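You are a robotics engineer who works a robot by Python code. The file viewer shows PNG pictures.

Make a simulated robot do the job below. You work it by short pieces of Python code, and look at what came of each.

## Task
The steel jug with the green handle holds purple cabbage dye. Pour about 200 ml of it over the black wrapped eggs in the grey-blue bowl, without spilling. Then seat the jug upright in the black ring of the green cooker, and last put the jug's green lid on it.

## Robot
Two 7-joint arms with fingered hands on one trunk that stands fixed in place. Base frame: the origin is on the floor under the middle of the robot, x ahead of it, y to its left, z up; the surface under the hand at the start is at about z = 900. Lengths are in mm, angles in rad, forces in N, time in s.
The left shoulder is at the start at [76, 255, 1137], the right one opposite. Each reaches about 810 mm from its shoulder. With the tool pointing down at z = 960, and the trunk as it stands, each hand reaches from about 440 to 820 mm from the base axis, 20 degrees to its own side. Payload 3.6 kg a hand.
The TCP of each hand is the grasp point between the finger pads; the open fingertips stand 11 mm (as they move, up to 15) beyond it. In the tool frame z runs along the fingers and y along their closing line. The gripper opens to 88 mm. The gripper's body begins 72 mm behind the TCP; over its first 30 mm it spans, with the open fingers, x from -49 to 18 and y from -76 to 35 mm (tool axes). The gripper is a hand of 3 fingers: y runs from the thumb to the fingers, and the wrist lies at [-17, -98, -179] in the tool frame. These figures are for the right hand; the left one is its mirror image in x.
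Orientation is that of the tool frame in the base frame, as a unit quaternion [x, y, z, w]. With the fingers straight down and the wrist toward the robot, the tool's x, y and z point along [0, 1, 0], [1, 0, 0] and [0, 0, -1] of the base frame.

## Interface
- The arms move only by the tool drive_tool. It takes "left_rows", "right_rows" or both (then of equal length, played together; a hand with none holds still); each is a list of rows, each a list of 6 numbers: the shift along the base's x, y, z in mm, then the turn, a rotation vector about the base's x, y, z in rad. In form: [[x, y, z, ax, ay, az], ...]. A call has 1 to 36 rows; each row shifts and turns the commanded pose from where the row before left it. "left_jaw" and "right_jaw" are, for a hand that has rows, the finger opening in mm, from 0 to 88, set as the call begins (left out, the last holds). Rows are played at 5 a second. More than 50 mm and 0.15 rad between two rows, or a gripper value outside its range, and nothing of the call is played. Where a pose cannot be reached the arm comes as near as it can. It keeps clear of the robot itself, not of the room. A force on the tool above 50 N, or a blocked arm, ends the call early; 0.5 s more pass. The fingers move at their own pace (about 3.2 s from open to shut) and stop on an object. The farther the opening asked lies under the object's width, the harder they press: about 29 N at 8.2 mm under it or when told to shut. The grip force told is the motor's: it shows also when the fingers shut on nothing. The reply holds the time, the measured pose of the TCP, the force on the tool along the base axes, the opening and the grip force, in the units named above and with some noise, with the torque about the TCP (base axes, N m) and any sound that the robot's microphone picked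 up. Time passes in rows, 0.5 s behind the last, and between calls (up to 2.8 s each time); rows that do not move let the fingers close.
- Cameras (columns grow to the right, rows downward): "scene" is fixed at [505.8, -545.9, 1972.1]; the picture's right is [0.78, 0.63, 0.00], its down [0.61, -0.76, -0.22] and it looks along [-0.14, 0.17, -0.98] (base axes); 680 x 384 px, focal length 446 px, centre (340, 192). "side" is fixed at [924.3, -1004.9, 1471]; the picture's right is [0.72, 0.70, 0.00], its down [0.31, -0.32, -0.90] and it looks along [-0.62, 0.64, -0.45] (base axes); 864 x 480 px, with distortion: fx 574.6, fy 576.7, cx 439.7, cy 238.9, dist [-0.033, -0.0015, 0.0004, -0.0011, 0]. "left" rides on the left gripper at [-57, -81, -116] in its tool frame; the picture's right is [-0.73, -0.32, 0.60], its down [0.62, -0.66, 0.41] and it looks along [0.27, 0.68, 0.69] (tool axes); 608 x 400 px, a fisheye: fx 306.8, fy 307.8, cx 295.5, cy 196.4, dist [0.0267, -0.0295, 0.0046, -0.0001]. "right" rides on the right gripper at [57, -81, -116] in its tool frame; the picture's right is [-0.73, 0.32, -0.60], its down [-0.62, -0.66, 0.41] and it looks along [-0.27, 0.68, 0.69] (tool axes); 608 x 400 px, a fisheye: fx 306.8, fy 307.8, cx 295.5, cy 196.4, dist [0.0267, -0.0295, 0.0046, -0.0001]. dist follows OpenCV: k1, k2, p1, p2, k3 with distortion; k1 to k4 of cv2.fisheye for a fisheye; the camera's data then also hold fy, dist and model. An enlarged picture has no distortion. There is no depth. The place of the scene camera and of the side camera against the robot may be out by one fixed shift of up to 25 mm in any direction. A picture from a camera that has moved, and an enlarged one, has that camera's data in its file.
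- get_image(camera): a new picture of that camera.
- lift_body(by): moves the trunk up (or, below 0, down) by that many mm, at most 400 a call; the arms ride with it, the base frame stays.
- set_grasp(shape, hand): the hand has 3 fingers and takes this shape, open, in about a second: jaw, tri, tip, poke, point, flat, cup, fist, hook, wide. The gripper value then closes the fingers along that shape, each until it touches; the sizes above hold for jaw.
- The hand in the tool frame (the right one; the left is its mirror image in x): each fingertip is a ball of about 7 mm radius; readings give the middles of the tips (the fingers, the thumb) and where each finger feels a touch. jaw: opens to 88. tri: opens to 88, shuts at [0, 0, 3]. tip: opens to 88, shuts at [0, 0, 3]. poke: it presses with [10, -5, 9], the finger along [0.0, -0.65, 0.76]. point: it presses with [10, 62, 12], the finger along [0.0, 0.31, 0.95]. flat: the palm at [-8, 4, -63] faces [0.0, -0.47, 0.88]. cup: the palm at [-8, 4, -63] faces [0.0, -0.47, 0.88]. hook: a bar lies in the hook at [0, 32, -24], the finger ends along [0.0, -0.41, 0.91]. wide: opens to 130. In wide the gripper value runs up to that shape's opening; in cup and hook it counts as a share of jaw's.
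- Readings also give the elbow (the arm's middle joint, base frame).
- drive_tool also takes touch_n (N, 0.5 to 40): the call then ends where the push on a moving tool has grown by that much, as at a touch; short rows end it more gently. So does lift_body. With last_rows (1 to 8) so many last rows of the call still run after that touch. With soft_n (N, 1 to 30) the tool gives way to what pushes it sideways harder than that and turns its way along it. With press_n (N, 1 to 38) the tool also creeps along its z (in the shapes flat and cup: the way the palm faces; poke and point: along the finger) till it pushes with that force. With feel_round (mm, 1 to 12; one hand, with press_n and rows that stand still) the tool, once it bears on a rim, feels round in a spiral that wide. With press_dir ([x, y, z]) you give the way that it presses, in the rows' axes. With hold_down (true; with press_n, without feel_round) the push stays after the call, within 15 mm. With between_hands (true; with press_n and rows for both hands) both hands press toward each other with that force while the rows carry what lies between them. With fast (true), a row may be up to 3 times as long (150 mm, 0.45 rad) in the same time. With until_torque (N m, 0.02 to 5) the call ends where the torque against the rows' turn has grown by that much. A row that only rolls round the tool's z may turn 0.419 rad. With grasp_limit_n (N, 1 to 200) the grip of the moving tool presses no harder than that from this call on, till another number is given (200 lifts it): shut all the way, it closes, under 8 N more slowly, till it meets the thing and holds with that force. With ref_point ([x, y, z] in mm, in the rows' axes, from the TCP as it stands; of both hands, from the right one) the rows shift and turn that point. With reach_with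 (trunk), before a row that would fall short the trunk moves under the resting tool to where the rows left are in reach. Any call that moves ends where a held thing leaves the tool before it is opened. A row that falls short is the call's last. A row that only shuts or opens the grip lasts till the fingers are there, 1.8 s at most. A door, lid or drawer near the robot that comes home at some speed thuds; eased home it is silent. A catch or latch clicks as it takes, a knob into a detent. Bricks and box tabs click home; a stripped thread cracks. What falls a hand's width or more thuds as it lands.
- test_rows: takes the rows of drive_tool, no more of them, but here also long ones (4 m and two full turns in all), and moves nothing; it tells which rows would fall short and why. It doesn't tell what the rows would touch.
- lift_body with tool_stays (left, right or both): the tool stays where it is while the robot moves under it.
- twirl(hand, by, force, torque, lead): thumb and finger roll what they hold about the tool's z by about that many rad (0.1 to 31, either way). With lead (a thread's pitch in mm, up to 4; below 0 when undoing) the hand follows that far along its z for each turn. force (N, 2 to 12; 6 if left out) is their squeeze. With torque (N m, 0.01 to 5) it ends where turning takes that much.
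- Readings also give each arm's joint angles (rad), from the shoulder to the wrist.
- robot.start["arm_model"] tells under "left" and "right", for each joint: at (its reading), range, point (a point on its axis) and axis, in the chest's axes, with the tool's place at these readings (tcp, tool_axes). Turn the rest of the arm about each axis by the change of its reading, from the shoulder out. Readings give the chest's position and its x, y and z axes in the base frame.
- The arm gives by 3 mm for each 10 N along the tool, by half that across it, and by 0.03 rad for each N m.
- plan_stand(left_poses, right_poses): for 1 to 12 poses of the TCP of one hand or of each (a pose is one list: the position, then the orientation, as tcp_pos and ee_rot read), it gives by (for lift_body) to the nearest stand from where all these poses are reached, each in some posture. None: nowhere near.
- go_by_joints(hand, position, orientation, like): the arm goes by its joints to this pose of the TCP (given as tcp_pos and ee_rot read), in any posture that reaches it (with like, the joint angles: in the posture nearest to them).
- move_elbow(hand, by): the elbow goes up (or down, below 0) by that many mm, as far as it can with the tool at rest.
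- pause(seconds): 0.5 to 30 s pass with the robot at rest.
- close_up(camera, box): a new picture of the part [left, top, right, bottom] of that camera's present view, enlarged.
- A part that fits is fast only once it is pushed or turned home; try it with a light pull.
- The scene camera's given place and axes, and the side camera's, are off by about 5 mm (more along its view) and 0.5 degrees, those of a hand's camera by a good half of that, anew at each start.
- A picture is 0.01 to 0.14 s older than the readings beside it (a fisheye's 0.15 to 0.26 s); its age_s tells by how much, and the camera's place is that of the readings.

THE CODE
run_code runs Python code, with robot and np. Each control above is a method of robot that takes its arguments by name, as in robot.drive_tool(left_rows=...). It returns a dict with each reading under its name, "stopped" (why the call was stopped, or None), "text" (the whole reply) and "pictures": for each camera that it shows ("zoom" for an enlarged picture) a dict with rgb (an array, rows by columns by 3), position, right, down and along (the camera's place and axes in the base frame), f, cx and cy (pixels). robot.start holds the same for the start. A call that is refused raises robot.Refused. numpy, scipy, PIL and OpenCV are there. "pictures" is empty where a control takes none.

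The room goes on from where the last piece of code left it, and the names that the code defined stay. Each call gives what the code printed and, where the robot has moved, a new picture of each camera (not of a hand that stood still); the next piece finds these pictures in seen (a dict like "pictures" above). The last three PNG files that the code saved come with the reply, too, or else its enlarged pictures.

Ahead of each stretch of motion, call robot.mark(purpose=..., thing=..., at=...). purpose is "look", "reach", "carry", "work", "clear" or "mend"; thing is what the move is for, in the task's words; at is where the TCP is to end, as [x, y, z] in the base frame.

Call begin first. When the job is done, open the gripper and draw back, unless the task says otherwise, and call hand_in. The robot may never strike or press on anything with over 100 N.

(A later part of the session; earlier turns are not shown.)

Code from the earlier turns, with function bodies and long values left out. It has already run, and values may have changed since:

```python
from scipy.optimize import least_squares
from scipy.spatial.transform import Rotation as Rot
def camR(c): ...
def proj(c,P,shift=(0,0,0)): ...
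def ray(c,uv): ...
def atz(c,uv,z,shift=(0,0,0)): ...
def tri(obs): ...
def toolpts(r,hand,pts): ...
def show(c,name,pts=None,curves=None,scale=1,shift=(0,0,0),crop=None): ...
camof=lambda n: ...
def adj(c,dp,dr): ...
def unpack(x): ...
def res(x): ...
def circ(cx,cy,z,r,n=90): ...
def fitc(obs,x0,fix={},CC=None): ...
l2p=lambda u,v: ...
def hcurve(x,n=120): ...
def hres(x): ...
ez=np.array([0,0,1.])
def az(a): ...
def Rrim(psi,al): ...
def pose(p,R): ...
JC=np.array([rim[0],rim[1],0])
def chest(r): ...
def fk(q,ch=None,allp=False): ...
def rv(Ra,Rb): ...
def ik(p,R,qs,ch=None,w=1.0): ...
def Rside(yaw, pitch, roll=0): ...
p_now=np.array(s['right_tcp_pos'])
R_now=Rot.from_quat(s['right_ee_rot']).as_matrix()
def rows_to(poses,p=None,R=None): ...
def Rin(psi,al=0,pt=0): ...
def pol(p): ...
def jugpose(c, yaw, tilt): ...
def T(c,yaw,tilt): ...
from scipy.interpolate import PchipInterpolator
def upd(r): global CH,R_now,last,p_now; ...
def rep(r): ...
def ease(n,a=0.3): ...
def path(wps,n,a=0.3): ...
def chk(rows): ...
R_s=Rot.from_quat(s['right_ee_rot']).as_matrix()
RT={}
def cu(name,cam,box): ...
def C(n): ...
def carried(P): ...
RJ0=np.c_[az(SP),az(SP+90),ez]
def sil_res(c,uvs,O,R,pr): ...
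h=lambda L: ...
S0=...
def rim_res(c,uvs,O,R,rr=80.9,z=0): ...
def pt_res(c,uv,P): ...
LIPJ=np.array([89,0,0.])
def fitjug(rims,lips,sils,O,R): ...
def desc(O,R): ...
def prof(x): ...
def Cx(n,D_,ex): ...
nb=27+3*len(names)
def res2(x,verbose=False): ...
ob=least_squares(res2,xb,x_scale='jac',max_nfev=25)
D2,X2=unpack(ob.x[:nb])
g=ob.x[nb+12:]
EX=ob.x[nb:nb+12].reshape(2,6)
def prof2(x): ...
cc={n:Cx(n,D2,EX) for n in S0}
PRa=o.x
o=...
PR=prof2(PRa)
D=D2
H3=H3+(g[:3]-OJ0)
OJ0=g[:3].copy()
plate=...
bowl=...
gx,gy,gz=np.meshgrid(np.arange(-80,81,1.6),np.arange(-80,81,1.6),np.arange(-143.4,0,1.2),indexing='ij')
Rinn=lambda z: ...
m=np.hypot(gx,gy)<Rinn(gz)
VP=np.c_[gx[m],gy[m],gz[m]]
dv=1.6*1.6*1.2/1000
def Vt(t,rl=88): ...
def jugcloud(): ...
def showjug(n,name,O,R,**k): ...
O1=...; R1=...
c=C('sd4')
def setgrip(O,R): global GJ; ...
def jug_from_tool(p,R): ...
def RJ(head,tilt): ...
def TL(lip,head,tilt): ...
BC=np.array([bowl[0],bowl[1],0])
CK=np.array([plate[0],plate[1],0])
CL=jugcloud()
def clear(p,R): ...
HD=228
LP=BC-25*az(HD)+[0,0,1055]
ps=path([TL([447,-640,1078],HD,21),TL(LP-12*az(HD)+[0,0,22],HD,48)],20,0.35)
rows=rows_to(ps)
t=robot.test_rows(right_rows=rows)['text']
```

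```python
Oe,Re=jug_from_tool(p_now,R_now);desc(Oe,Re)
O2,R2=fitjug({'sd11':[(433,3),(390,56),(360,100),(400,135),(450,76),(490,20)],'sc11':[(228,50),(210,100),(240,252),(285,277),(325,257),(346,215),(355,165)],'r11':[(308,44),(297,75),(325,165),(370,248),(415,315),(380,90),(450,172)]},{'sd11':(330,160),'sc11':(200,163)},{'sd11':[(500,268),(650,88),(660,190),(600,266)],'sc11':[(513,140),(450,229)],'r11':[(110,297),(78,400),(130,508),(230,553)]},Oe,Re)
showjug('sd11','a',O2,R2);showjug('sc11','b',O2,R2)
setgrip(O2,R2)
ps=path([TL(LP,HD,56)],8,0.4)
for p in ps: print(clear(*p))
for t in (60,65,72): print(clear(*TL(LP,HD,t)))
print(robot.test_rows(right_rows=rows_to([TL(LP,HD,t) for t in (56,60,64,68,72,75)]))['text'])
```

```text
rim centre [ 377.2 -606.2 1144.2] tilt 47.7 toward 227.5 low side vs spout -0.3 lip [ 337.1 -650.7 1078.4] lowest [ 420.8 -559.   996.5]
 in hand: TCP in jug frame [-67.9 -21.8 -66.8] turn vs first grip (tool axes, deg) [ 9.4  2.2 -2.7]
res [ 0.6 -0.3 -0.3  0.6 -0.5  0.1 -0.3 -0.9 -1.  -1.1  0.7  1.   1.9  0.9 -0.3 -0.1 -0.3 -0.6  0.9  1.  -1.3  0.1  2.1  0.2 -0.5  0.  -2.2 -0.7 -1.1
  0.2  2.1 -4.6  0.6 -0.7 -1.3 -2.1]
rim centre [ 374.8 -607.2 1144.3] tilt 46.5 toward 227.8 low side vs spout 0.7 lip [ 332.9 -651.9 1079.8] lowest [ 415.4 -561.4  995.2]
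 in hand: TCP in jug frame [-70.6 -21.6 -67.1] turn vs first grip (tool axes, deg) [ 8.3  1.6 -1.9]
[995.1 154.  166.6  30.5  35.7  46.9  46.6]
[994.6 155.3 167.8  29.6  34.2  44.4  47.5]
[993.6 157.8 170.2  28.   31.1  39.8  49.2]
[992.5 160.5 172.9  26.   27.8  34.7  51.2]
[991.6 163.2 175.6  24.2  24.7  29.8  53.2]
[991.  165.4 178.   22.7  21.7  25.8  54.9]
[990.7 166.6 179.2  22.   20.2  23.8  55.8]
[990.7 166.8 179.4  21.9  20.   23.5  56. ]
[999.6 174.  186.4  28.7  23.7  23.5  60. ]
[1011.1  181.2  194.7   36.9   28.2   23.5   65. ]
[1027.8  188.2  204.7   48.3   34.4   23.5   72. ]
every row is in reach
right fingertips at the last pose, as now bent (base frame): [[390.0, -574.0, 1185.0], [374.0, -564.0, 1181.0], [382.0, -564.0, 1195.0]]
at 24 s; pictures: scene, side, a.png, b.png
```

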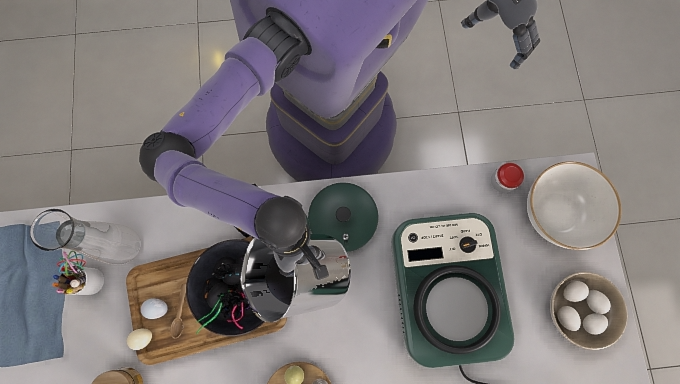

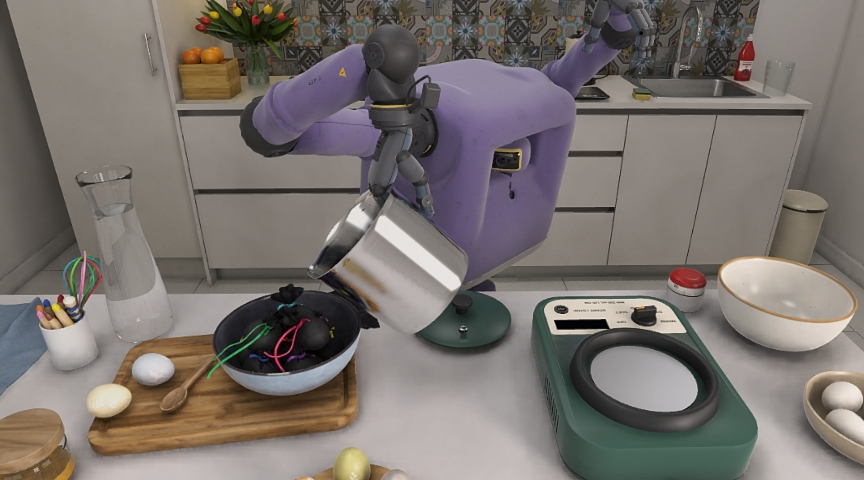

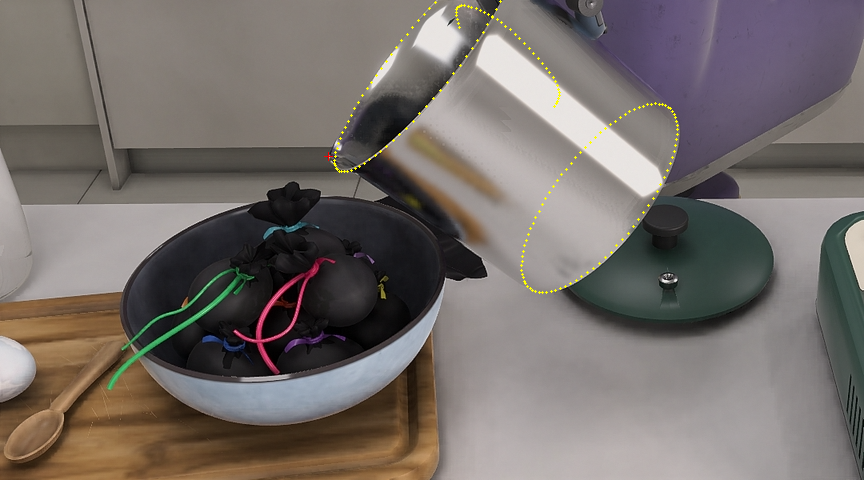

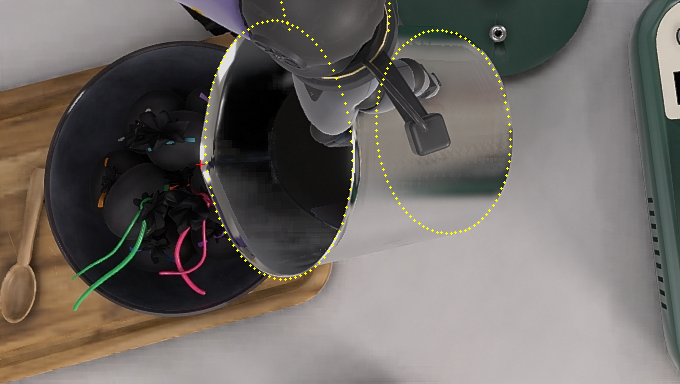

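```python
W0=11.16
robot.mark(purpose='work',thing='purple cabbage dye over the black wrapped eggs',at=TL(LP,HD,67)[0].tolist())
lip_now=O2+R2@LIPJ
tl_=[47,48.2,50,52,54,55.7,57.1,58.2,59.1,59.9,60.6,61.3,61.9,62.4,62.8,63]
e=np.r_[ease(7,0.4),np.ones(len(tl_)-7)]
ps=[TL(lip_now+(LP-lip_now)*u,HD,t) for u,t in zip(e,tl_)]
rows=rows_to(ps);print(chk(rows),np.min([clear(*p) for p in ps],axis=0))
r=upd(robot.drive_tool(right_rows=rows));print(r['clock'],r['right_ft_force'],r['stopped'])
cu('sd12','side',[200,220,440,410]);cu('sc12','scene',[180,225,330,360])
for i in range(2):
    r=upd(robot.pause(seconds=1));print(r['clock'],r['right_mean force'],(W0+r['right_mean force'][2])/9.81*1000)
rep(r);cu('sd13','side',[200,220,440,410])
```

```text
(16, np.float64(5.3), np.float64(0.035)) [990.2 154.8 167.5  22.   20.3  23.5  47. ]
27.6 [0.3, 0.2, -11.9] None
29.0 [-0.02, 0.13, -10.98] 18.348623853210977
30.0 [-0.23, 0.2, -10.93] 23.445463812436333
clock: 30.0
right_tcp_pos: [397.5, -547.6, 1167.8]
right_ee_rot: [0.872, -0.186, 0.206, -0.403]
right_ft_force: [0.3, 1.0, -10.5]
right_mean force: [-0.23, 0.2, -10.93]
right_ft_torque: [0.22, -0.1, 0.01]
right_grip_width: 2.0
right_grasp_force: 28.9
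right_shape: jaw
right_fingertips: [[10.7, 9.2, 2.2], [-9.8, 10.7, 2.7], [0.9, -2.4, 1.2]]
right_touch: [[9.2, 6.1, 2.9], [-10.9, 5.1, 3.0], [-0.4, 1.7, 0.7]]
right_joint angles: [0.173, 1.538, 0.75, 1.621, 1.705, -2.019, 2.185]
right_elbow: [97.0, -565.8, 1145.0]
trunk travel left (down, up): [-281.0, 476.0]
chest position: [60.1, -3.6, 1138.8]
chest axes: [[0.9888, 0.0004, -0.1493], [0.0, 1.0, 0.0028], [0.1493, -0.0028, 0.9888]]
at 30 s; pictures: scene, right, side, 118_zoom.png, 119_zoom.png, 122_zoom.png
```

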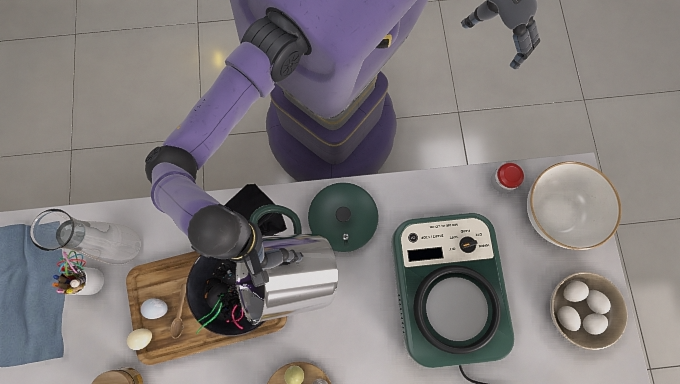

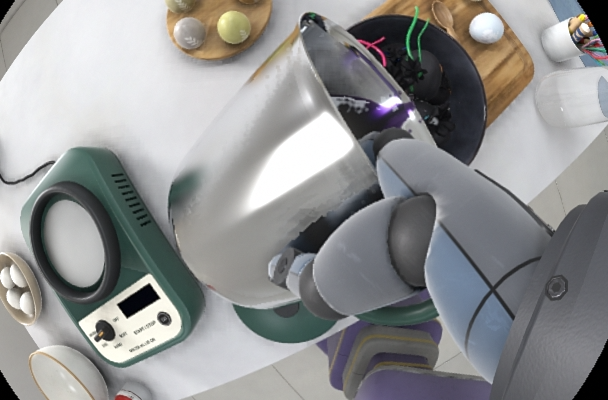

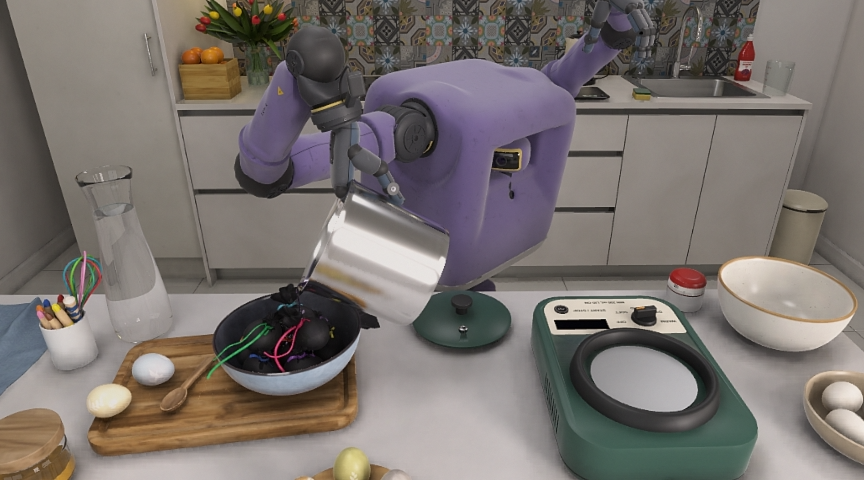

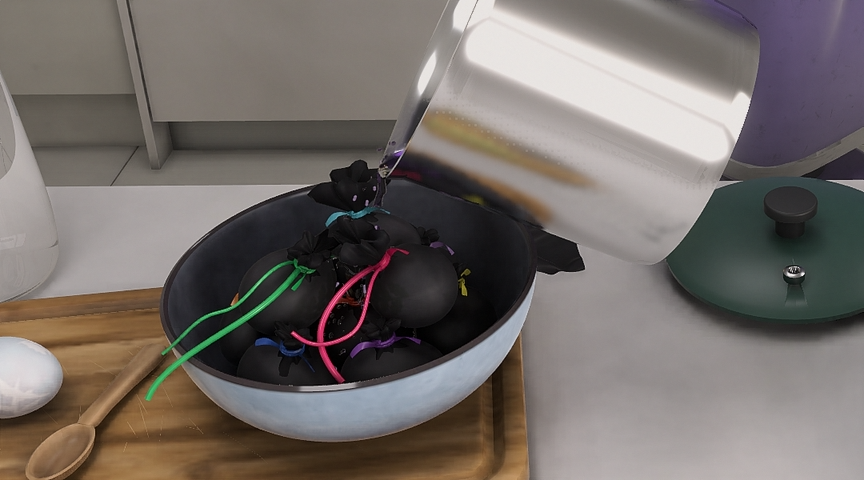

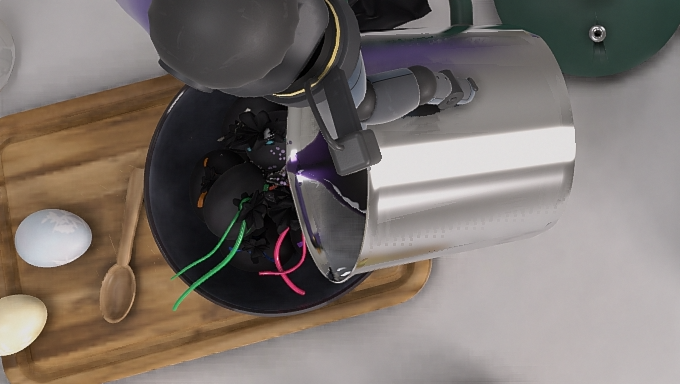

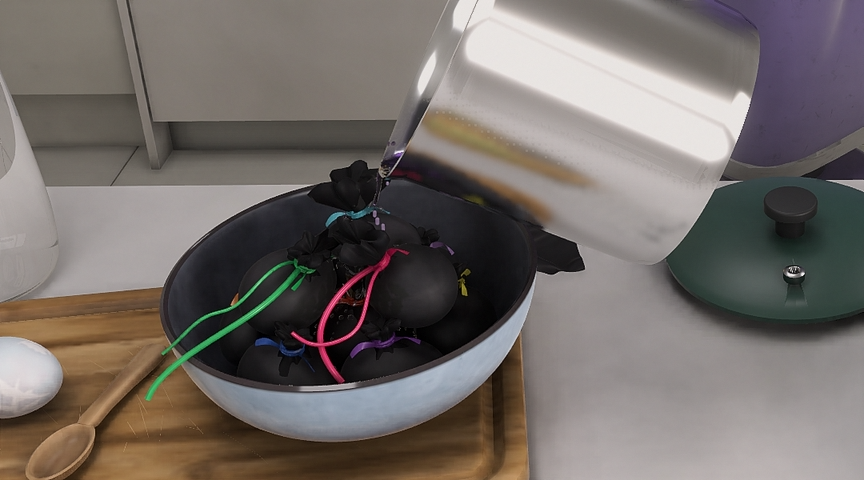

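```python
def tiltrows(ts,t0):
    p,R=TL(LP,HD,t0);return rows_to([TL(LP,HD,t) for t in ts],p,R)
cur=63.;log=[]
ts=list(cur+(69.8-cur)*ease(14,0.2));r=upd(robot.drive_tool(right_rows=tiltrows(ts,cur)));cur=ts[-1];print(r['clock'],r['stopped'],r['right_ft_force'],r['right_joint angles'])
cu('sd14','side',[200,220,440,410]);cu('sc14','scene',[180,225,330,360])
for i in range(8):
    r=upd(robot.pause(seconds=1));v=(W0+r['right_mean force'][2])/9.81*1000;log.append(v);print(r['clock'],cur,r['right_mean force'],round(v))
    if v>=200 or (len(log)>1 and np.mean(log[-2:])>=191): break
    if i%2==1 and v<185:
        d=min(2.5,(200-v)/26);ts=list(cur+d*ease(4,0.3));r=upd(robot.drive_tool(right_rows=tiltrows(ts,cur)));cur=ts[-1]
cu('r14','right',[150,10,450,330]);pour_pose=(p_now.copy(),R_now.copy())
ts=list(cur+(55-cur)*ease(7,0.35));r=upd(robot.drive_tool(right_rows=tiltrows(ts,cur)));cur=55
r=upd(robot.pause(seconds=2.5));print('poured',(W0+r['right_mean force'][2])/9.81*1000);rep(r)
```

```text
36.5 None [-0.2, -0.7, -10.2] [0.012, 1.499, 0.991, 1.573, 1.744, -2.021, 2.166]
37.9 69.8 [-0.01, 0.24, -10.06] 112
38.9 69.8 [0.08, 0.14, -9.52] 167
41.3 71.06244805143888 [-0.15, -0.04, -9.51] 168
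42.4 71.06244805143888 [0.19, 0.07, -9.34] 186
43.4 71.06244805143888 [0.01, -0.01, -9.34] 186
44.5 71.06244805143888 [0.17, 0.04, -9.33] 187
45.6 71.06244805143888 [-0.23, 0.11, -9.16] 204
poured 208.97043832823655
clock: 50.0
right_tcp_pos: [408.3, -535.9, 1147.5]
right_ee_rot: [0.9, -0.196, 0.173, -0.349]
right_ft_force: [0.6, -0.1, -8.7]
right_mean force: [0.23, -0.1, -9.11]
right_ft_torque: [0.24, -0.13, 0.01]
right_grip_width: 2.7
right_grasp_force: 28.8
right_shape: jaw
right_fingertips: [[10.3, 9.8, 2.7], [-9.9, 8.8, 2.8], [-0.1, -4.0, 1.0]]
right_touch: [[10.0, 5.2, 2.0], [-11.3, 4.6, 1.8], [-0.6, 0.2, 1.9]]
right_joint angles: [-0.077, 1.604, 0.876, 1.669, 1.686, -1.988, 2.217]
right_elbow: [102.4, -565.1, 1165.3]
trunk travel left (down, up): [-281.0, 476.0]
chest position: [60.0, -3.3, 1138.9]
chest axes: [[0.9888, 0.0004, -0.1492], [0.0, 1.0, 0.0026], [0.1492, -0.0026, 0.9888]]
at 50 s; pictures: scene, right, side, 125_zoom.png, 126_zoom.png, 135_zoom.png
```

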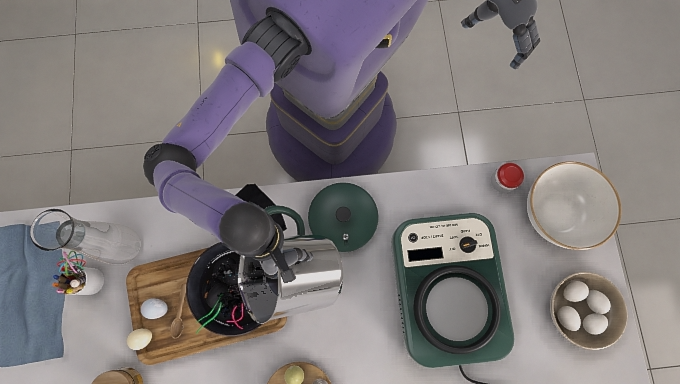

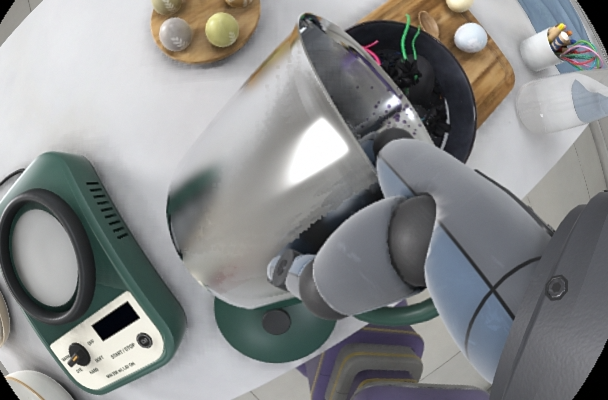

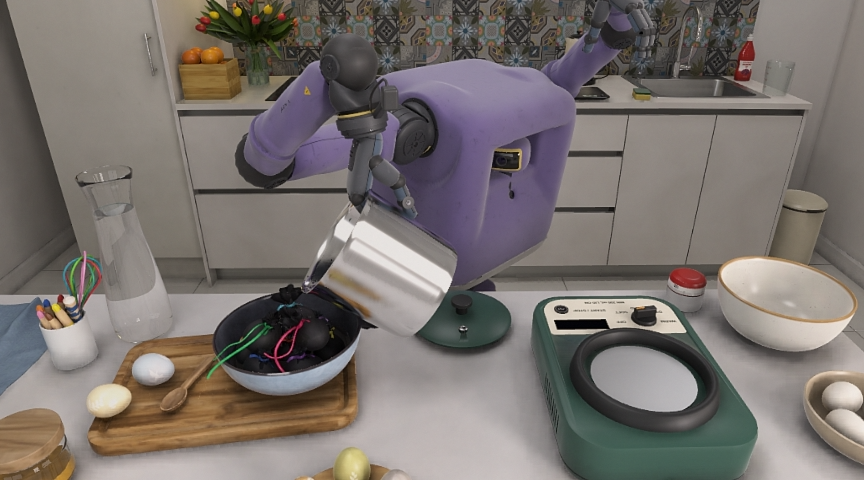

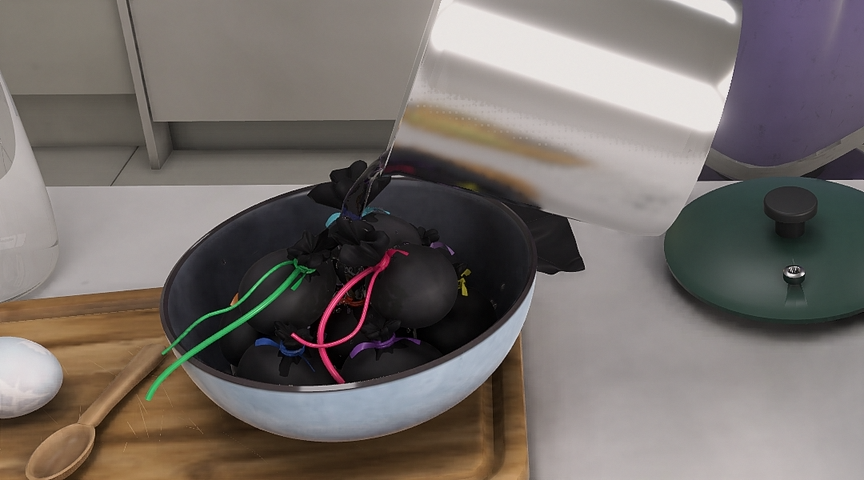

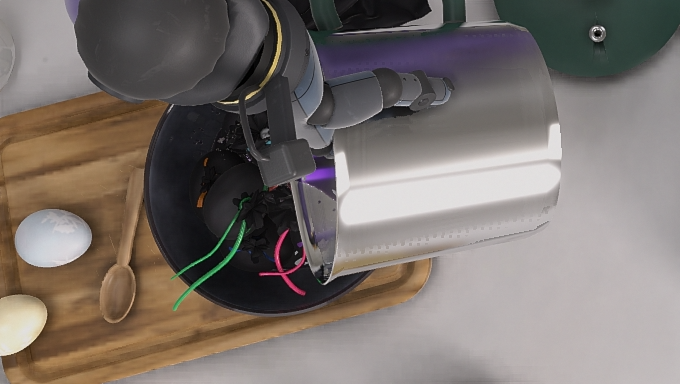

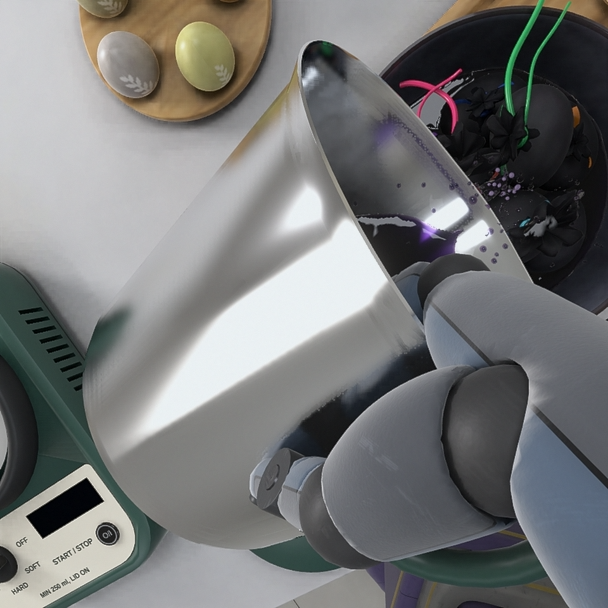

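```python
p8,R8=RT['sd8'];G1=((p8-O1)@R1,R1.T@R8);G2=GJ
GJ=(0.7*G1[0]+0.3*G2[0],Rot.from_matrix([G1[1],G2[1]]).mean([0.7,0.3]).as_matrix())
def TO(O,head,tilt):
    Rj=RJ(head,tilt);return np.array(O,float)+Rj@GJ[0],Rj@GJ[1]
desc(*jug_from_tool(p_now,R_now))
HK=None
for hk in (305,312,320,328):
    w=[TO([440,-580,1160],238,24),TO([570,-510,1170],268,2),TO(CK+[0,0,1162],hk,0)]
    seat=TO(CK+[0,0,1124],hk,0)
    t=robot.test_rows(right_rows=rows_to(w+[seat,(seat[0]+[0,0,95],seat[1])]))['text'];print(hk,t.split('\n')[0])
    if t.startswith('every'): HK=hk;break
ps=path(w,32,0.3)
for p in ps: print(clear(*p),p[0])
rows=rows_to(ps);print(chk(rows));t=robot.test_rows(right_rows=rows)['text'];print(t)
if HK and t.startswith('every') and min(clear(*p)[1:6].min() for p in ps)>14:
    robot.mark(purpose='carry',thing='steel jug',at=seat[0].tolist())
    r=upd(robot.drive_tool(right_rows=rows+[[0]*6]*3));rep(r)
    cu('sd15','side',[530,190,800,440]);cu('sc15','scene',[400,250,560,384]);cu('r15','right',[110,10,450,360])
```

```text
rim centre [ 362.5 -620.8 1128. ] tilt 56.0 toward 228.4 low side vs spout -0.4 lip [ 329.9 -658.3 1054.2] lowest [ 413.4 -564.2  989.9]
 in hand: TCP in jug frame [-68.7 -21.7 -66.9] turn vs first grip (tool axes, deg) [ 9.   2.  -2.5]
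305 every row is in reach
[989.9 163.6 176.4  22.7  21.1  23.8  56. ] [ 408.4 -535.8 1147.5]
[989.8 163.1 175.9  22.8  21.3  24.   55.7] [ 408.9 -535.5 1147.3]
[989.6 161.8 174.7  23.   22.1  24.7  54.9] [ 410.1 -534.5 1146.8]
[989.3 159.6 172.4  23.5  23.5  26.3  53.6] [ 412.5 -532.8 1145.9]
[988.9 156.  168.7  24.2  25.9  29.1  51.5] [ 416.2 -530.  1144.5]
[988.8 151.  163.9  25.4  29.5  33.9  48.6] [ 421.2 -526.3 1142.6]
[988.7 144.5 157.8  27.4  33.8  41.1  44.9] [ 427.7 -521.6 1140.3]
[989.3 136.8 150.8  29.7  39.5  50.7  40.7] [ 435.3 -516.1 1137.7]
[990.8 128.3 143.1  33.3  46.4  62.6  36.2] [ 443.8 -510.  1134.8]
[993.2 119.7 135.   37.8  54.   76.   31.6] [ 452.9 -503.6 1131.9]
[996.2 111.  126.4  42.9  62.4  86.4  27.2] [ 462.2 -497.1 1129. ]
[999.8 102.3 117.3  49.2  71.7  97.2  23. ] [ 471.7 -490.5 1126.1]
[1003.6   93.3  107.2   56.6   81.8  108.2   19. ] [ 481.4 -483.9 1123.1]
[1007.2   84.    95.8   65.6   92.8  119.9   15.4] [ 491.4 -477.2 1120. ]
[1010.7   74.6   83.7   76.3  104.9  132.5   12.1] [ 501.6 -470.5 1117. ]
[1013.8   65.2   70.9   88.4  118.2  146.2    9.1] [ 512.1 -463.7 1114. ]
[1016.5   56.8   57.6  102.2  132.7  160.9    6.5] [ 522.8 -456.6 1111.2]
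[1018.7   50.6   43.7  117.6  148.7  176.7    4.3] [ 533.9 -449.4 1108.6]
[1020.3   47.1   31.2  134.3  166.1  193.8    2.6] [ 545.3 -441.9 1106.4]
[1021.1   45.4   25.2  152.4  175.5  208.3    1.4] [ 557.  -434.1 1104.6]
[1021.1   44.3   23.6  162.7  185.9  217.2    0.7] [ 569.1 -426.  1102.8]
[1020.3   43.3   22.3  174.3  198.1  228.2    0.4] [ 581.7 -417.6 1101.2]
[1019.    42.    21.   187.7  212.2  241.1    0.3] [ 594.5 -409.  1099.7]
[1017.8   40.8   19.8  202.3  227.6  255.6    0.2] [ 607.3 -400.3 1098.3]
[1016.7   39.7   18.7  217.2  243.3  270.6    0.2] [ 619.4 -392.2 1097.2]
[1015.9   38.9   17.9  231.2  257.9  284.7    0.2] [ 630.  -385.1 1096.4]
[1015.4   38.4   17.4  243.2  270.4  296.8    0.2] [ 638.6 -379.3 1095.8]
[1015.1   38.1   17.1  252.4  280.   306.2    0.1] [ 645.  -374.9 1095.5]
[1015.    38.    17.   258.6  286.4  312.6    0.1] [ 649.3 -372.  1095.2]
[1015.    38.    17.   262.1  290.   316.     0. ] [ 651.6 -370.5 1095.1]
[1015.    38.    17.   263.4  291.4  317.4    0. ] [ 652.5 -369.9 1095.1]
[1015.    38.    17.   263.6  291.6  317.6    0. ] [ 652.6 -369.8 1095.1]
(32, np.float64(15.6), np.float64(0.088))
every row is in reach
right fingertips at the last pose, as now bent (base frame): [[665.0, -369.0, 1093.0], [653.0, -384.0, 1094.0], [649.0, -368.0, 1094.0]]
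clock: 57.1
right_tcp_pos: [650.9, -371.0, 1095.5]
right_ee_rot: [0.9, 0.427, -0.002, 0.088]
right_ft_force: [0.5, -0.4, -9.2]
right_mean force: [-0.18, 0.13, -8.93]
right_ft_torque: [0.47, 0.42, 0.02]
right_grip_width: 1.9
right_grasp_force: 29.2
right_shape: jaw
right_fingertips: [[10.7, 7.0, 2.3], [-9.9, 7.6, 1.8], [-0.1, -6.0, 2.5]]
right_touch: [[10.5, 2.5, 0.9], [-12.0, 3.3, 0.7], [0.0, -2.0, 2.2]]
right_joint angles: [-0.761, 2.482, 0.909, 1.447, 1.286, -1.321, 1.4]
right_elbow: [290.7, -428.5, 1283.4]
right joints allow a turn about the tool's z of: [0.524, -1.92]
trunk travel left (down, up): [-281.0, 476.0]
chest position: [60.5, -1.9, 1138.4]
chest axes: [[0.9886, 0.0003, -0.1504], [0.0, 1.0, 0.0018], [0.1504, -0.0017, 0.9886]]
at 57 s; pictures: scene, right, side, 142_zoom.png, 143_zoom.png, 144_zoom.png
```

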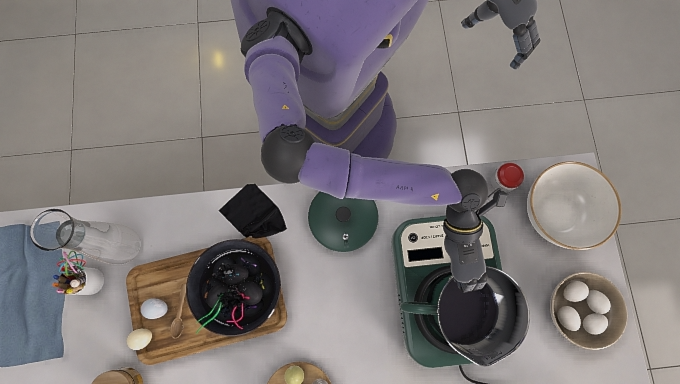

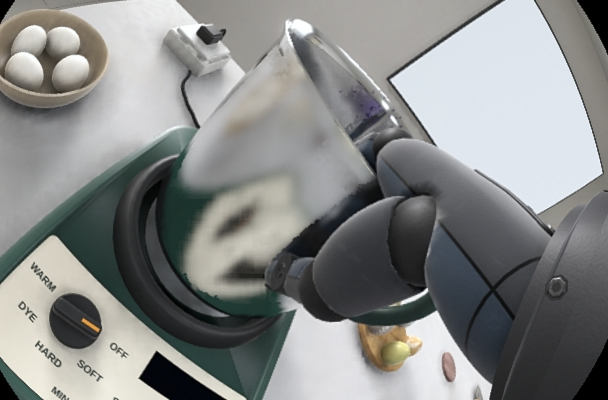

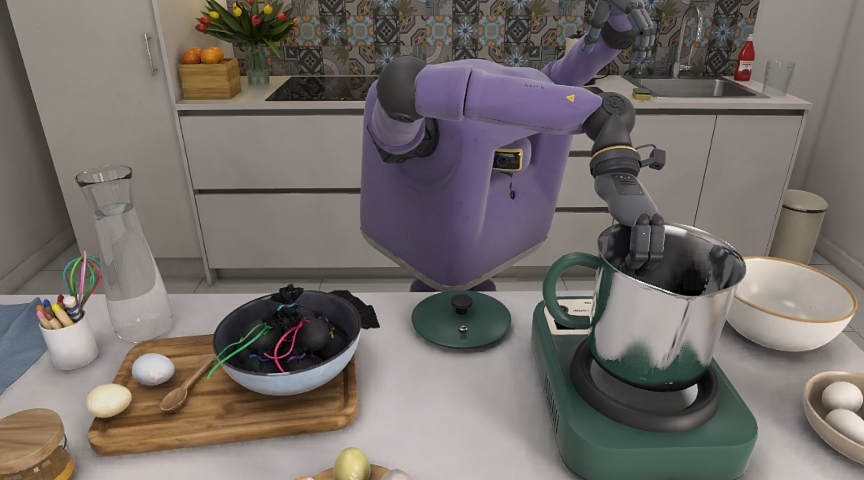

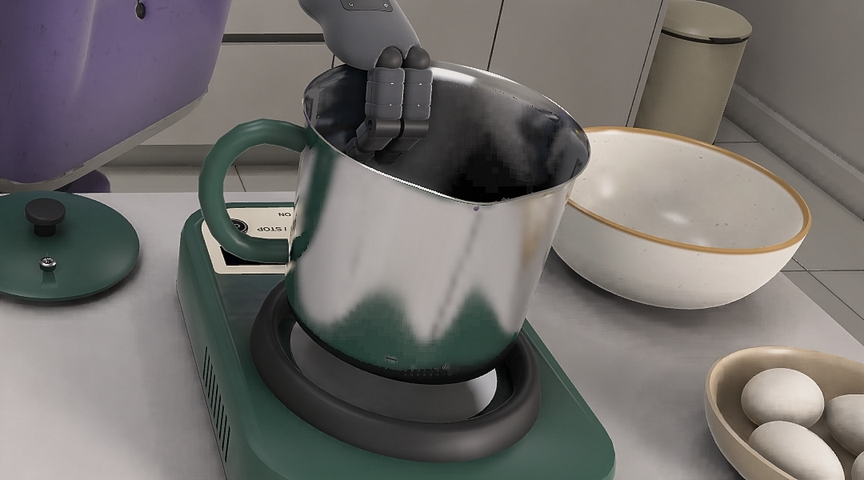

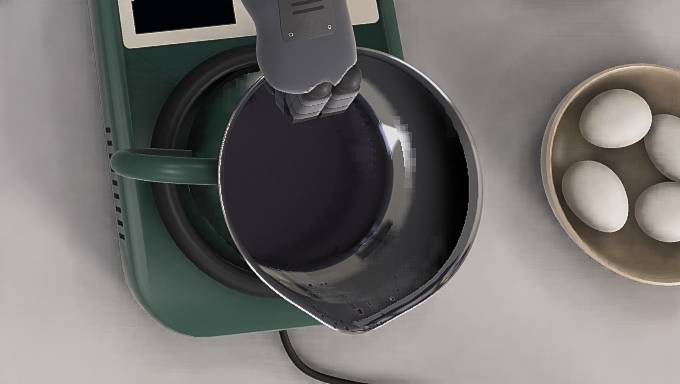

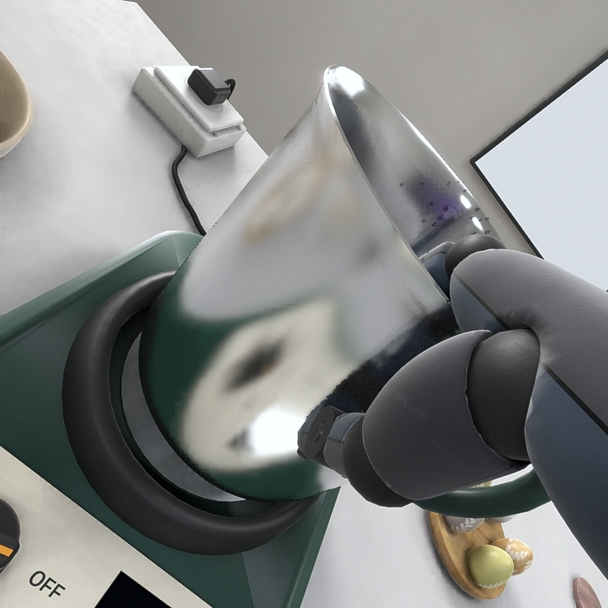

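```python
Oe,Re=jug_from_tool(p_now,R_now);desc(Oe,Re)
O3,R3=fitjug({'sd15':[(303,100),(325,72),(470,67),(540,92),(590,150),(570,181),(330,143),(380,173)],'sc15':[(218,175),(235,108),(400,59),(455,105),(483,185),(465,260),(240,255)],'r15':[(335,66),(327,100),(355,175),(395,240),(440,298),(400,113),(460,182)]},{'sd15':(480,204),'sc15':(354,333)},{'sd15':[(286,280),(526,315),(430,384),(340,355)],'r15':[(165,295),(139,365),(180,460),(270,501)]},Oe,Re)
print('bottom centre',O3+R3@[0,0,-147],'plate',plate)
ring=fitc({'sc3':[(247,233),(443,238),(345,137),(348,336)],'sd3':[(247,210),(609,275)],'r3':[(281,270),(556,340)],'l3':[(71,320),(391,240)]},[711,-414,985,92])
ringin=fitc({'sc3':[(265,233),(428,238),(345,153),(348,321)]},[711,-414,990,77],fix={2:991})
show(C('r15'),'a',curves=[circ(*ring),circ(*plate),circ(0,0,0,80.9)@R3.T+O3,circ(0,0,-142,71.5)@R3.T+O3],scale=2);showjug('sd15','b',O3,R3)
```

```text
rim centre [ 708.2 -415.1 1162.2] tilt 0.4 toward 261.1 low side vs spout -44.1 lip [ 759.5 -487.9 1161.8] lowest [ 700.5 -479.6 1014.8]
 in hand: TCP in jug frame [-68.7 -21.7 -66.9] turn vs first grip (tool axes, deg) [ 9.   2.  -2.5]
res [-0.3 -0.1  0.9  1.6 -0.4 -0.5 -0.7  0.3  0.  -0.2 -0.9 -0.4  0.3  1.   1.6 -1.2 -0.5  1.1  1.2  0.7 -0.7 -0.6 -0.1  0.   0.1 -0.1  0.2 -0.  -1.3
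 -0.4 -0.4 -3.4 -3.1 -0.3  0.8 -1. ]
rim centre [ 711.9 -413.3 1157.1] tilt 2.6 toward 339.2 low side vs spout 32.2 lip [ 765.4 -484.4 1153.7] lowest [ 766.4 -436.8 1007.3]
 in hand: TCP in jug frame [-68.1 -21.8 -64.8] turn vs first grip (tool axes, deg) [11.2  1.1 -4.5]
bottom centre [ 705.8 -411.  1010.2] plate [ 709.8 -413.6  978.9   65.7]
[ 708.8 -413.9  982.5   92.6] res [-0.7 -0.4 -2.9 -0.9 -0.7 -0.6  3.9  4.1 -1.2 -0.9]
[ 709.6 -415.6  991.    75.9] res [-0. -0.  0.  0.]
at 57 s; pictures: a.png, b.png
```

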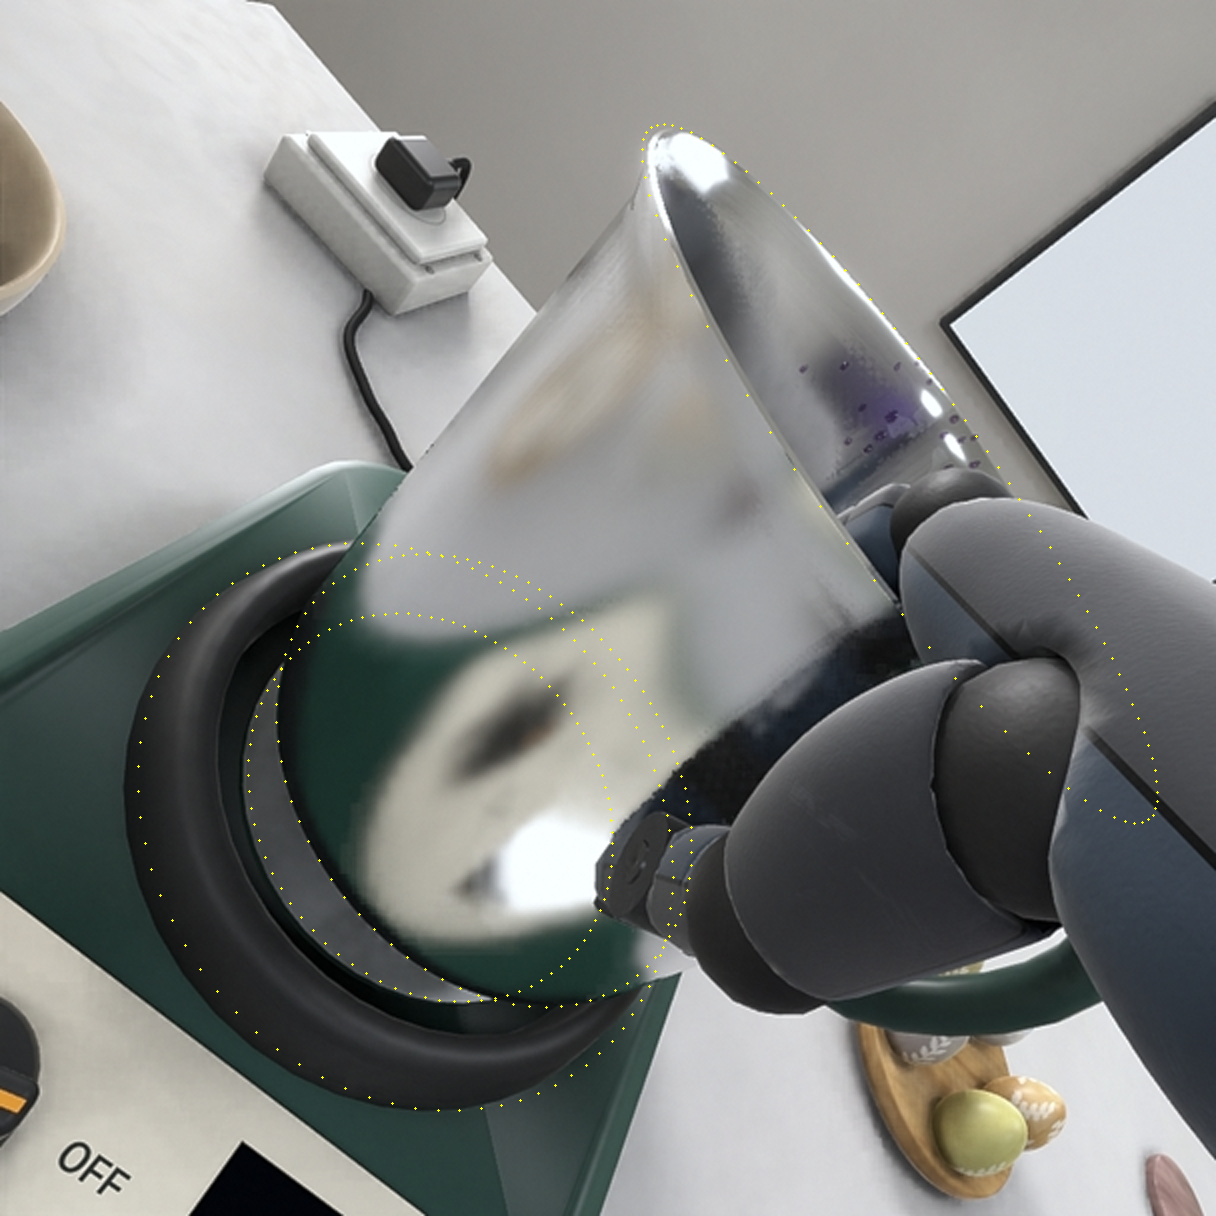

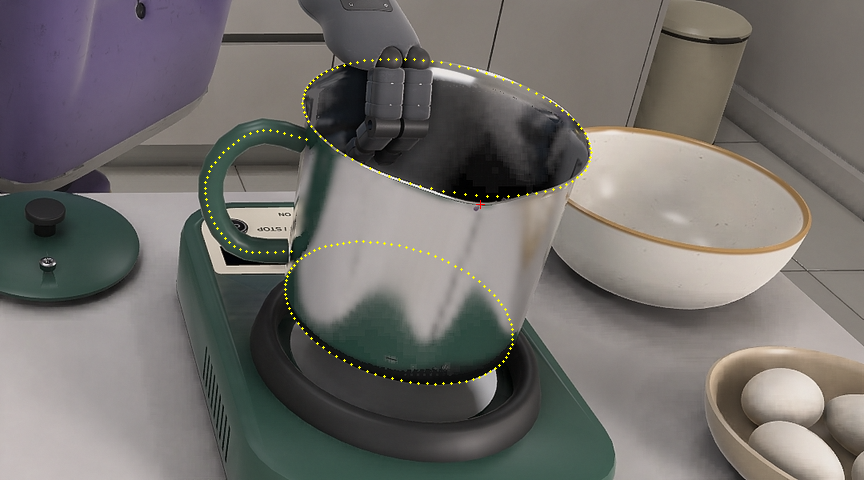

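```python
setgrip(O3,R3);hk=np.degrees(np.arctan2(R3[1,0],R3[0,0]))
CK=np.array([709.4,-414.1,0])
Rj=Rot.from_matrix([RJ(hk,0),R3]).mean([0.75,0.25]).as_matrix()
Ot=CK+[0,0,999]+Rj@[0,0,147];tgt=(Ot+Rj@GJ[0],Rj@GJ[1])
robot.mark(purpose='carry',thing='steel jug',at=(tgt[0]-[0,0,21]).tolist())
rows=rows_to(path([tgt],5,0.25))+[[0,0,-2.5,0,0,0]]*6+[[0,0,-1.4,0,0,0]]*11
r=upd(robot.drive_tool(right_rows=rows,touch_n=8.5));rep(r)
Oe,Re=jug_from_tool(p_now,R_now);desc(Oe,Re)
cu('sd16','side',[530,210,800,460]);cu('r16','right',[110,10,450,360])
showjug('sd16','a',Oe,Re);showjug('r16','b',Oe,Re)
```

```text
clock: 62.1
right_tcp_pos: [652.1, -371.7, 1056.9]
right_ee_rot: [0.899, 0.425, 0.008, 0.104]
right_ft_force: [-1.0, 0.4, -4.6]
right_ft_torque: [0.37, 0.33, 0.01]
right_grip_width: 1.8
right_grasp_force: 28.8
right_shape: jaw
right_fingertips: [[10.4, 7.3, 2.2], [-9.8, 7.7, 2.2], [-0.1, -6.0, 2.5]]
right_touch: [[9.8, 2.5, 1.6], [-10.8, 3.5, 1.5], [0.2, -0.9, 2.8]]
right_joint angles: [-0.805, 2.464, 0.862, 1.518, 1.192, -1.269, 1.52]
right_elbow: [294.7, -433.7, 1269.3]
right joints allow a turn about the tool's z of: [0.524, -1.92]
trunk travel left (down, up): [-281.0, 476.0]
chest position: [61.1, -2.8, 1138.1]
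chest axes: [[0.9887, 0.0002, -0.1498], [0.0, 1.0, 0.0014], [0.1498, -0.0014, 0.9887]]
stopped in row 22 (right hand): the force on the tool changed by as much as was asked; the commanded pose now lies on the row's line, as far along as the tool got
rim centre [ 711.1 -412.8 1121.3] tilt 0.6 toward 23.8 low side vs spout 76.9 lip [ 764.5 -484.  1121. ] lowest [ 769.4 -385.7  973.5]
 in hand: TCP in jug frame [-68.1 -21.8 -64.8] turn vs first grip (tool axes, deg) [11.2  1.1 -4.5]
at 62 s; pictures: scene, right, side, a.png, b.png
```

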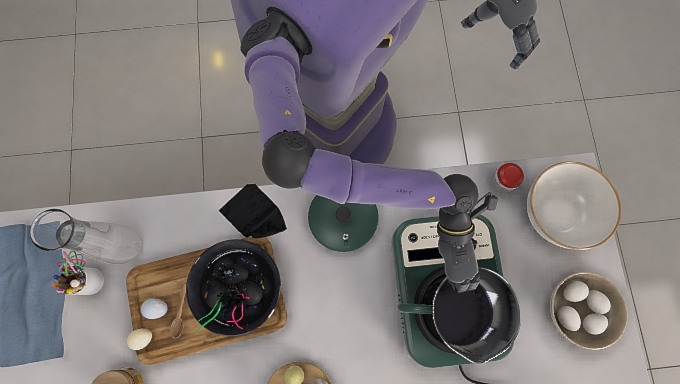

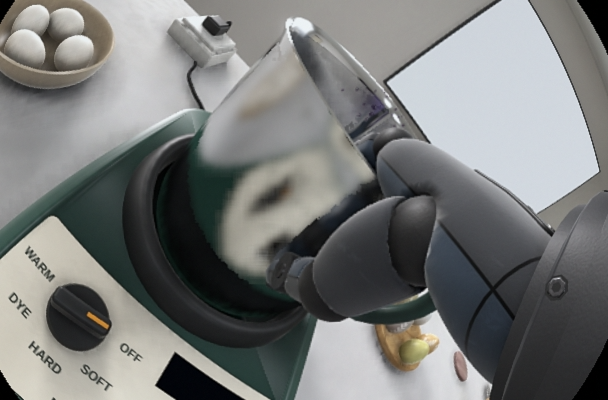

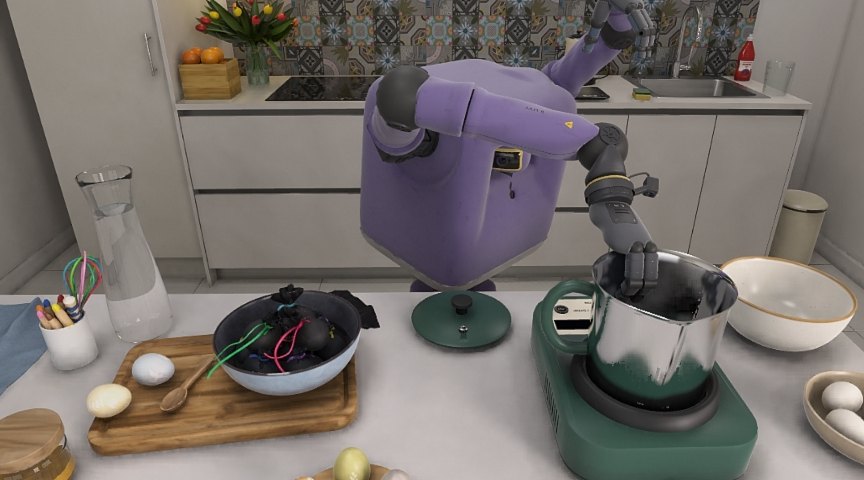

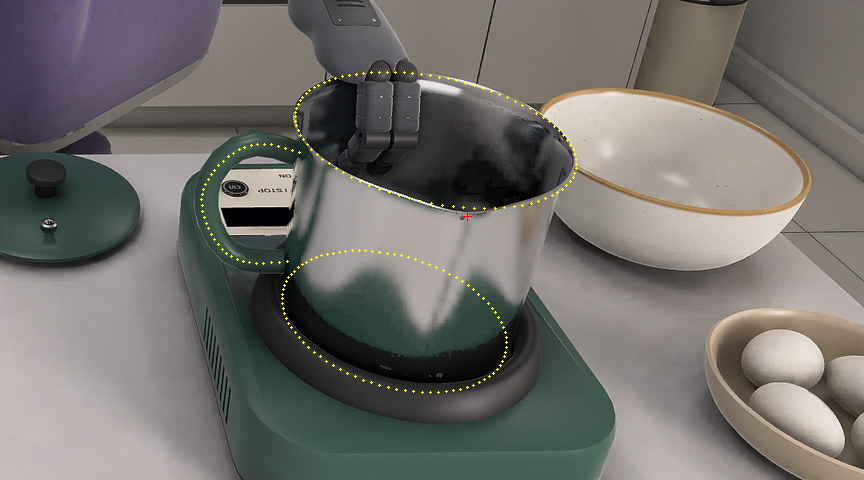

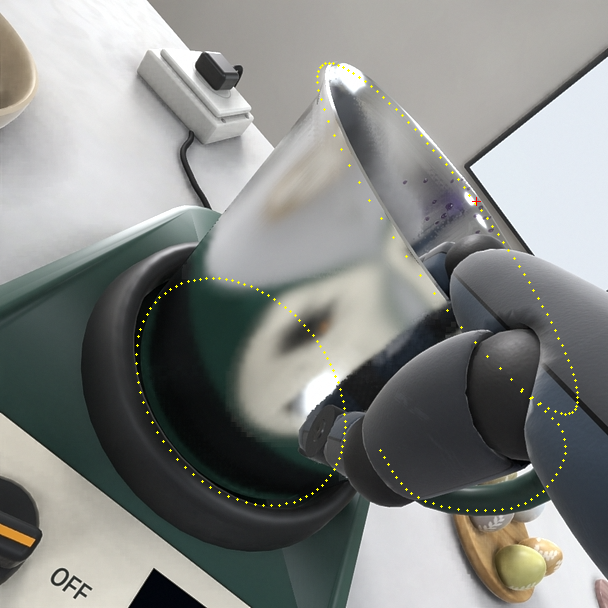

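```python
cu('sd17','side',[405,280,520,360]);cu('sc17','scene',[300,175,390,260])
```

```text
at 62 s; pictures: 150_zoom.png, 151_zoom.png
```

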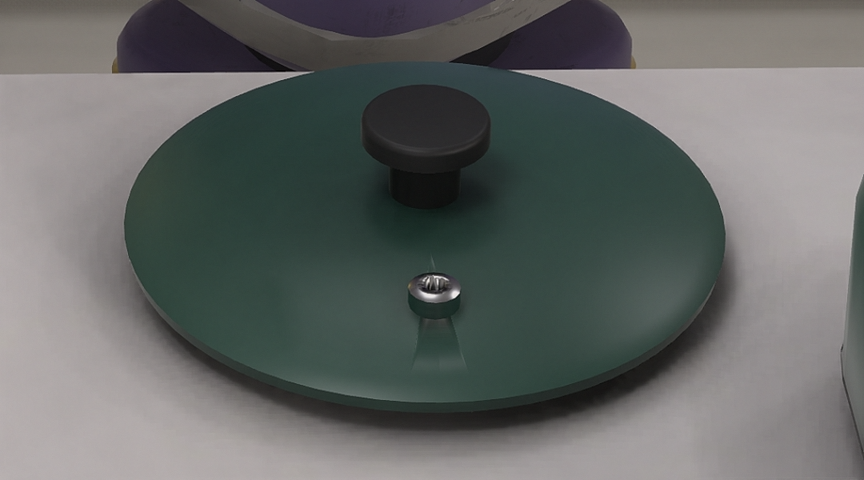

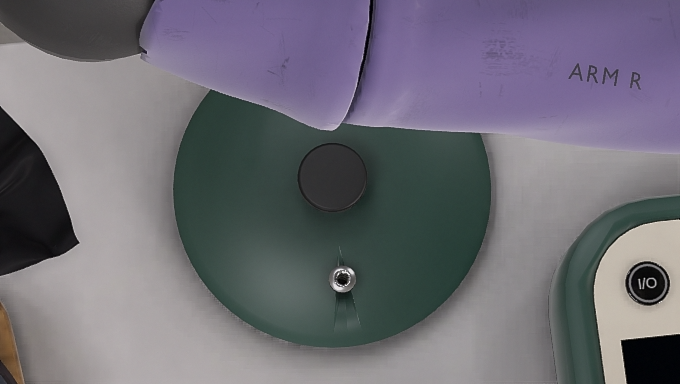

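```python
kt=fitc({'sd17':[(362,121),(491,121),(427,84),(427,156)],'sc17':[(298,177),(367,177),(332,143),(332,212)]},[389,-402.5,946,18])
kb=fitc({'sd17':[(427,174)]*4},kt,fix={0:kt[0],1:kt[1],3:kt[3]})
sb=fitc({'sd17':[(425,209),(391,190),(459,190)]},[kt[0],kt[1],925,10],fix={0:kt[0],1:kt[1]})
lt=fitc({'sd17':[(124,222),(725,232),(425,62),(430,402),(200,104),(650,111)],'sc17':[(173,190),(491,190),(332,348),(220,302),(445,301)]},[389,-402.5,910,84])
lb=fitc({'sd17':[(430,413)]*4},lt,fix={0:lt[0],1:lt[1],3:lt[3]})
LC=np.array([kt[0],kt[1],0])
def wd(p,R): return round(float(np.linalg.norm(p+R@[-17,-98,-179]-[77,-255,1137])))
up=(p_now+[0,0,92],R_now)
for yp,yl,al,pt in ((25,5,5,6),(35,5,5,6),(35,10,6,8),(45,10,6,8),(40,20,5,12),(25,-5,7,0),(45,30,5,18),(30,0,5,3)):
    Rp=Rin(yp+180,al,pt);Rl=Rin(yl+180,al,pt)
    ps=[up,(LC+[0,0,1000],Rp),(LC+[0,0,945],Rp),(LC+[60,0,1150],Rp),(CK+[0,0,1185],Rl),(CK+[0,0,1158],Rl),(CK+[-20,0,1200],Rl)]
    print(yp,yl,al,pt,[wd(*p) for p in ps],robot.test_rows(right_rows=rows_to(ps))['text'].split('\n')[0][:190])
```

```text
[ 389.1 -403.2  947.6   17.9] res [-0.1 -0.7  1.1  1.1 -1.   0.1  0.1  0. ]
[ 389.1 -403.2  941.5   17.9] res [0. 0. 0. 0.]
[ 389.1 -403.2  924.5    9.5] res [-0.   0.3 -0.2]
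[ 388.6 -402.9  916.    84.4] res [-1.9 -2.9 -5.   3.2  4.4  5.7 -1.4 -0.8  0.4 -0.5 -0.2]
[ 388.6 -402.9  911.4   84.4] res [0. 0. 0. 0.]
25 5 5 6 [502, 288, 287, 380, 588, 579, 577] every row is in reach
35 5 5 6 [502, 307, 306, 396, 588, 579, 577] every row is in reach
35 10 6 8 [502, 301, 300, 389, 586, 577, 575] every row is in reach
45 10 6 8 [502, 321, 320, 407, 586, 577, 575] every row is in reach
40 20 5 12 [502, 299, 298, 388, 591, 582, 580] every row is in reach
25 -5 7 0 [502, 302, 302, 389, 579, 570, 568] every row is in reach
45 30 5 18 [502, 291, 290, 380, 589, 579, 577] every row is in reach
30 0 5 3 [502, 306, 305, 395, 588, 578, 576] every row is in reach
at 62 s; pictures: scene, side
```

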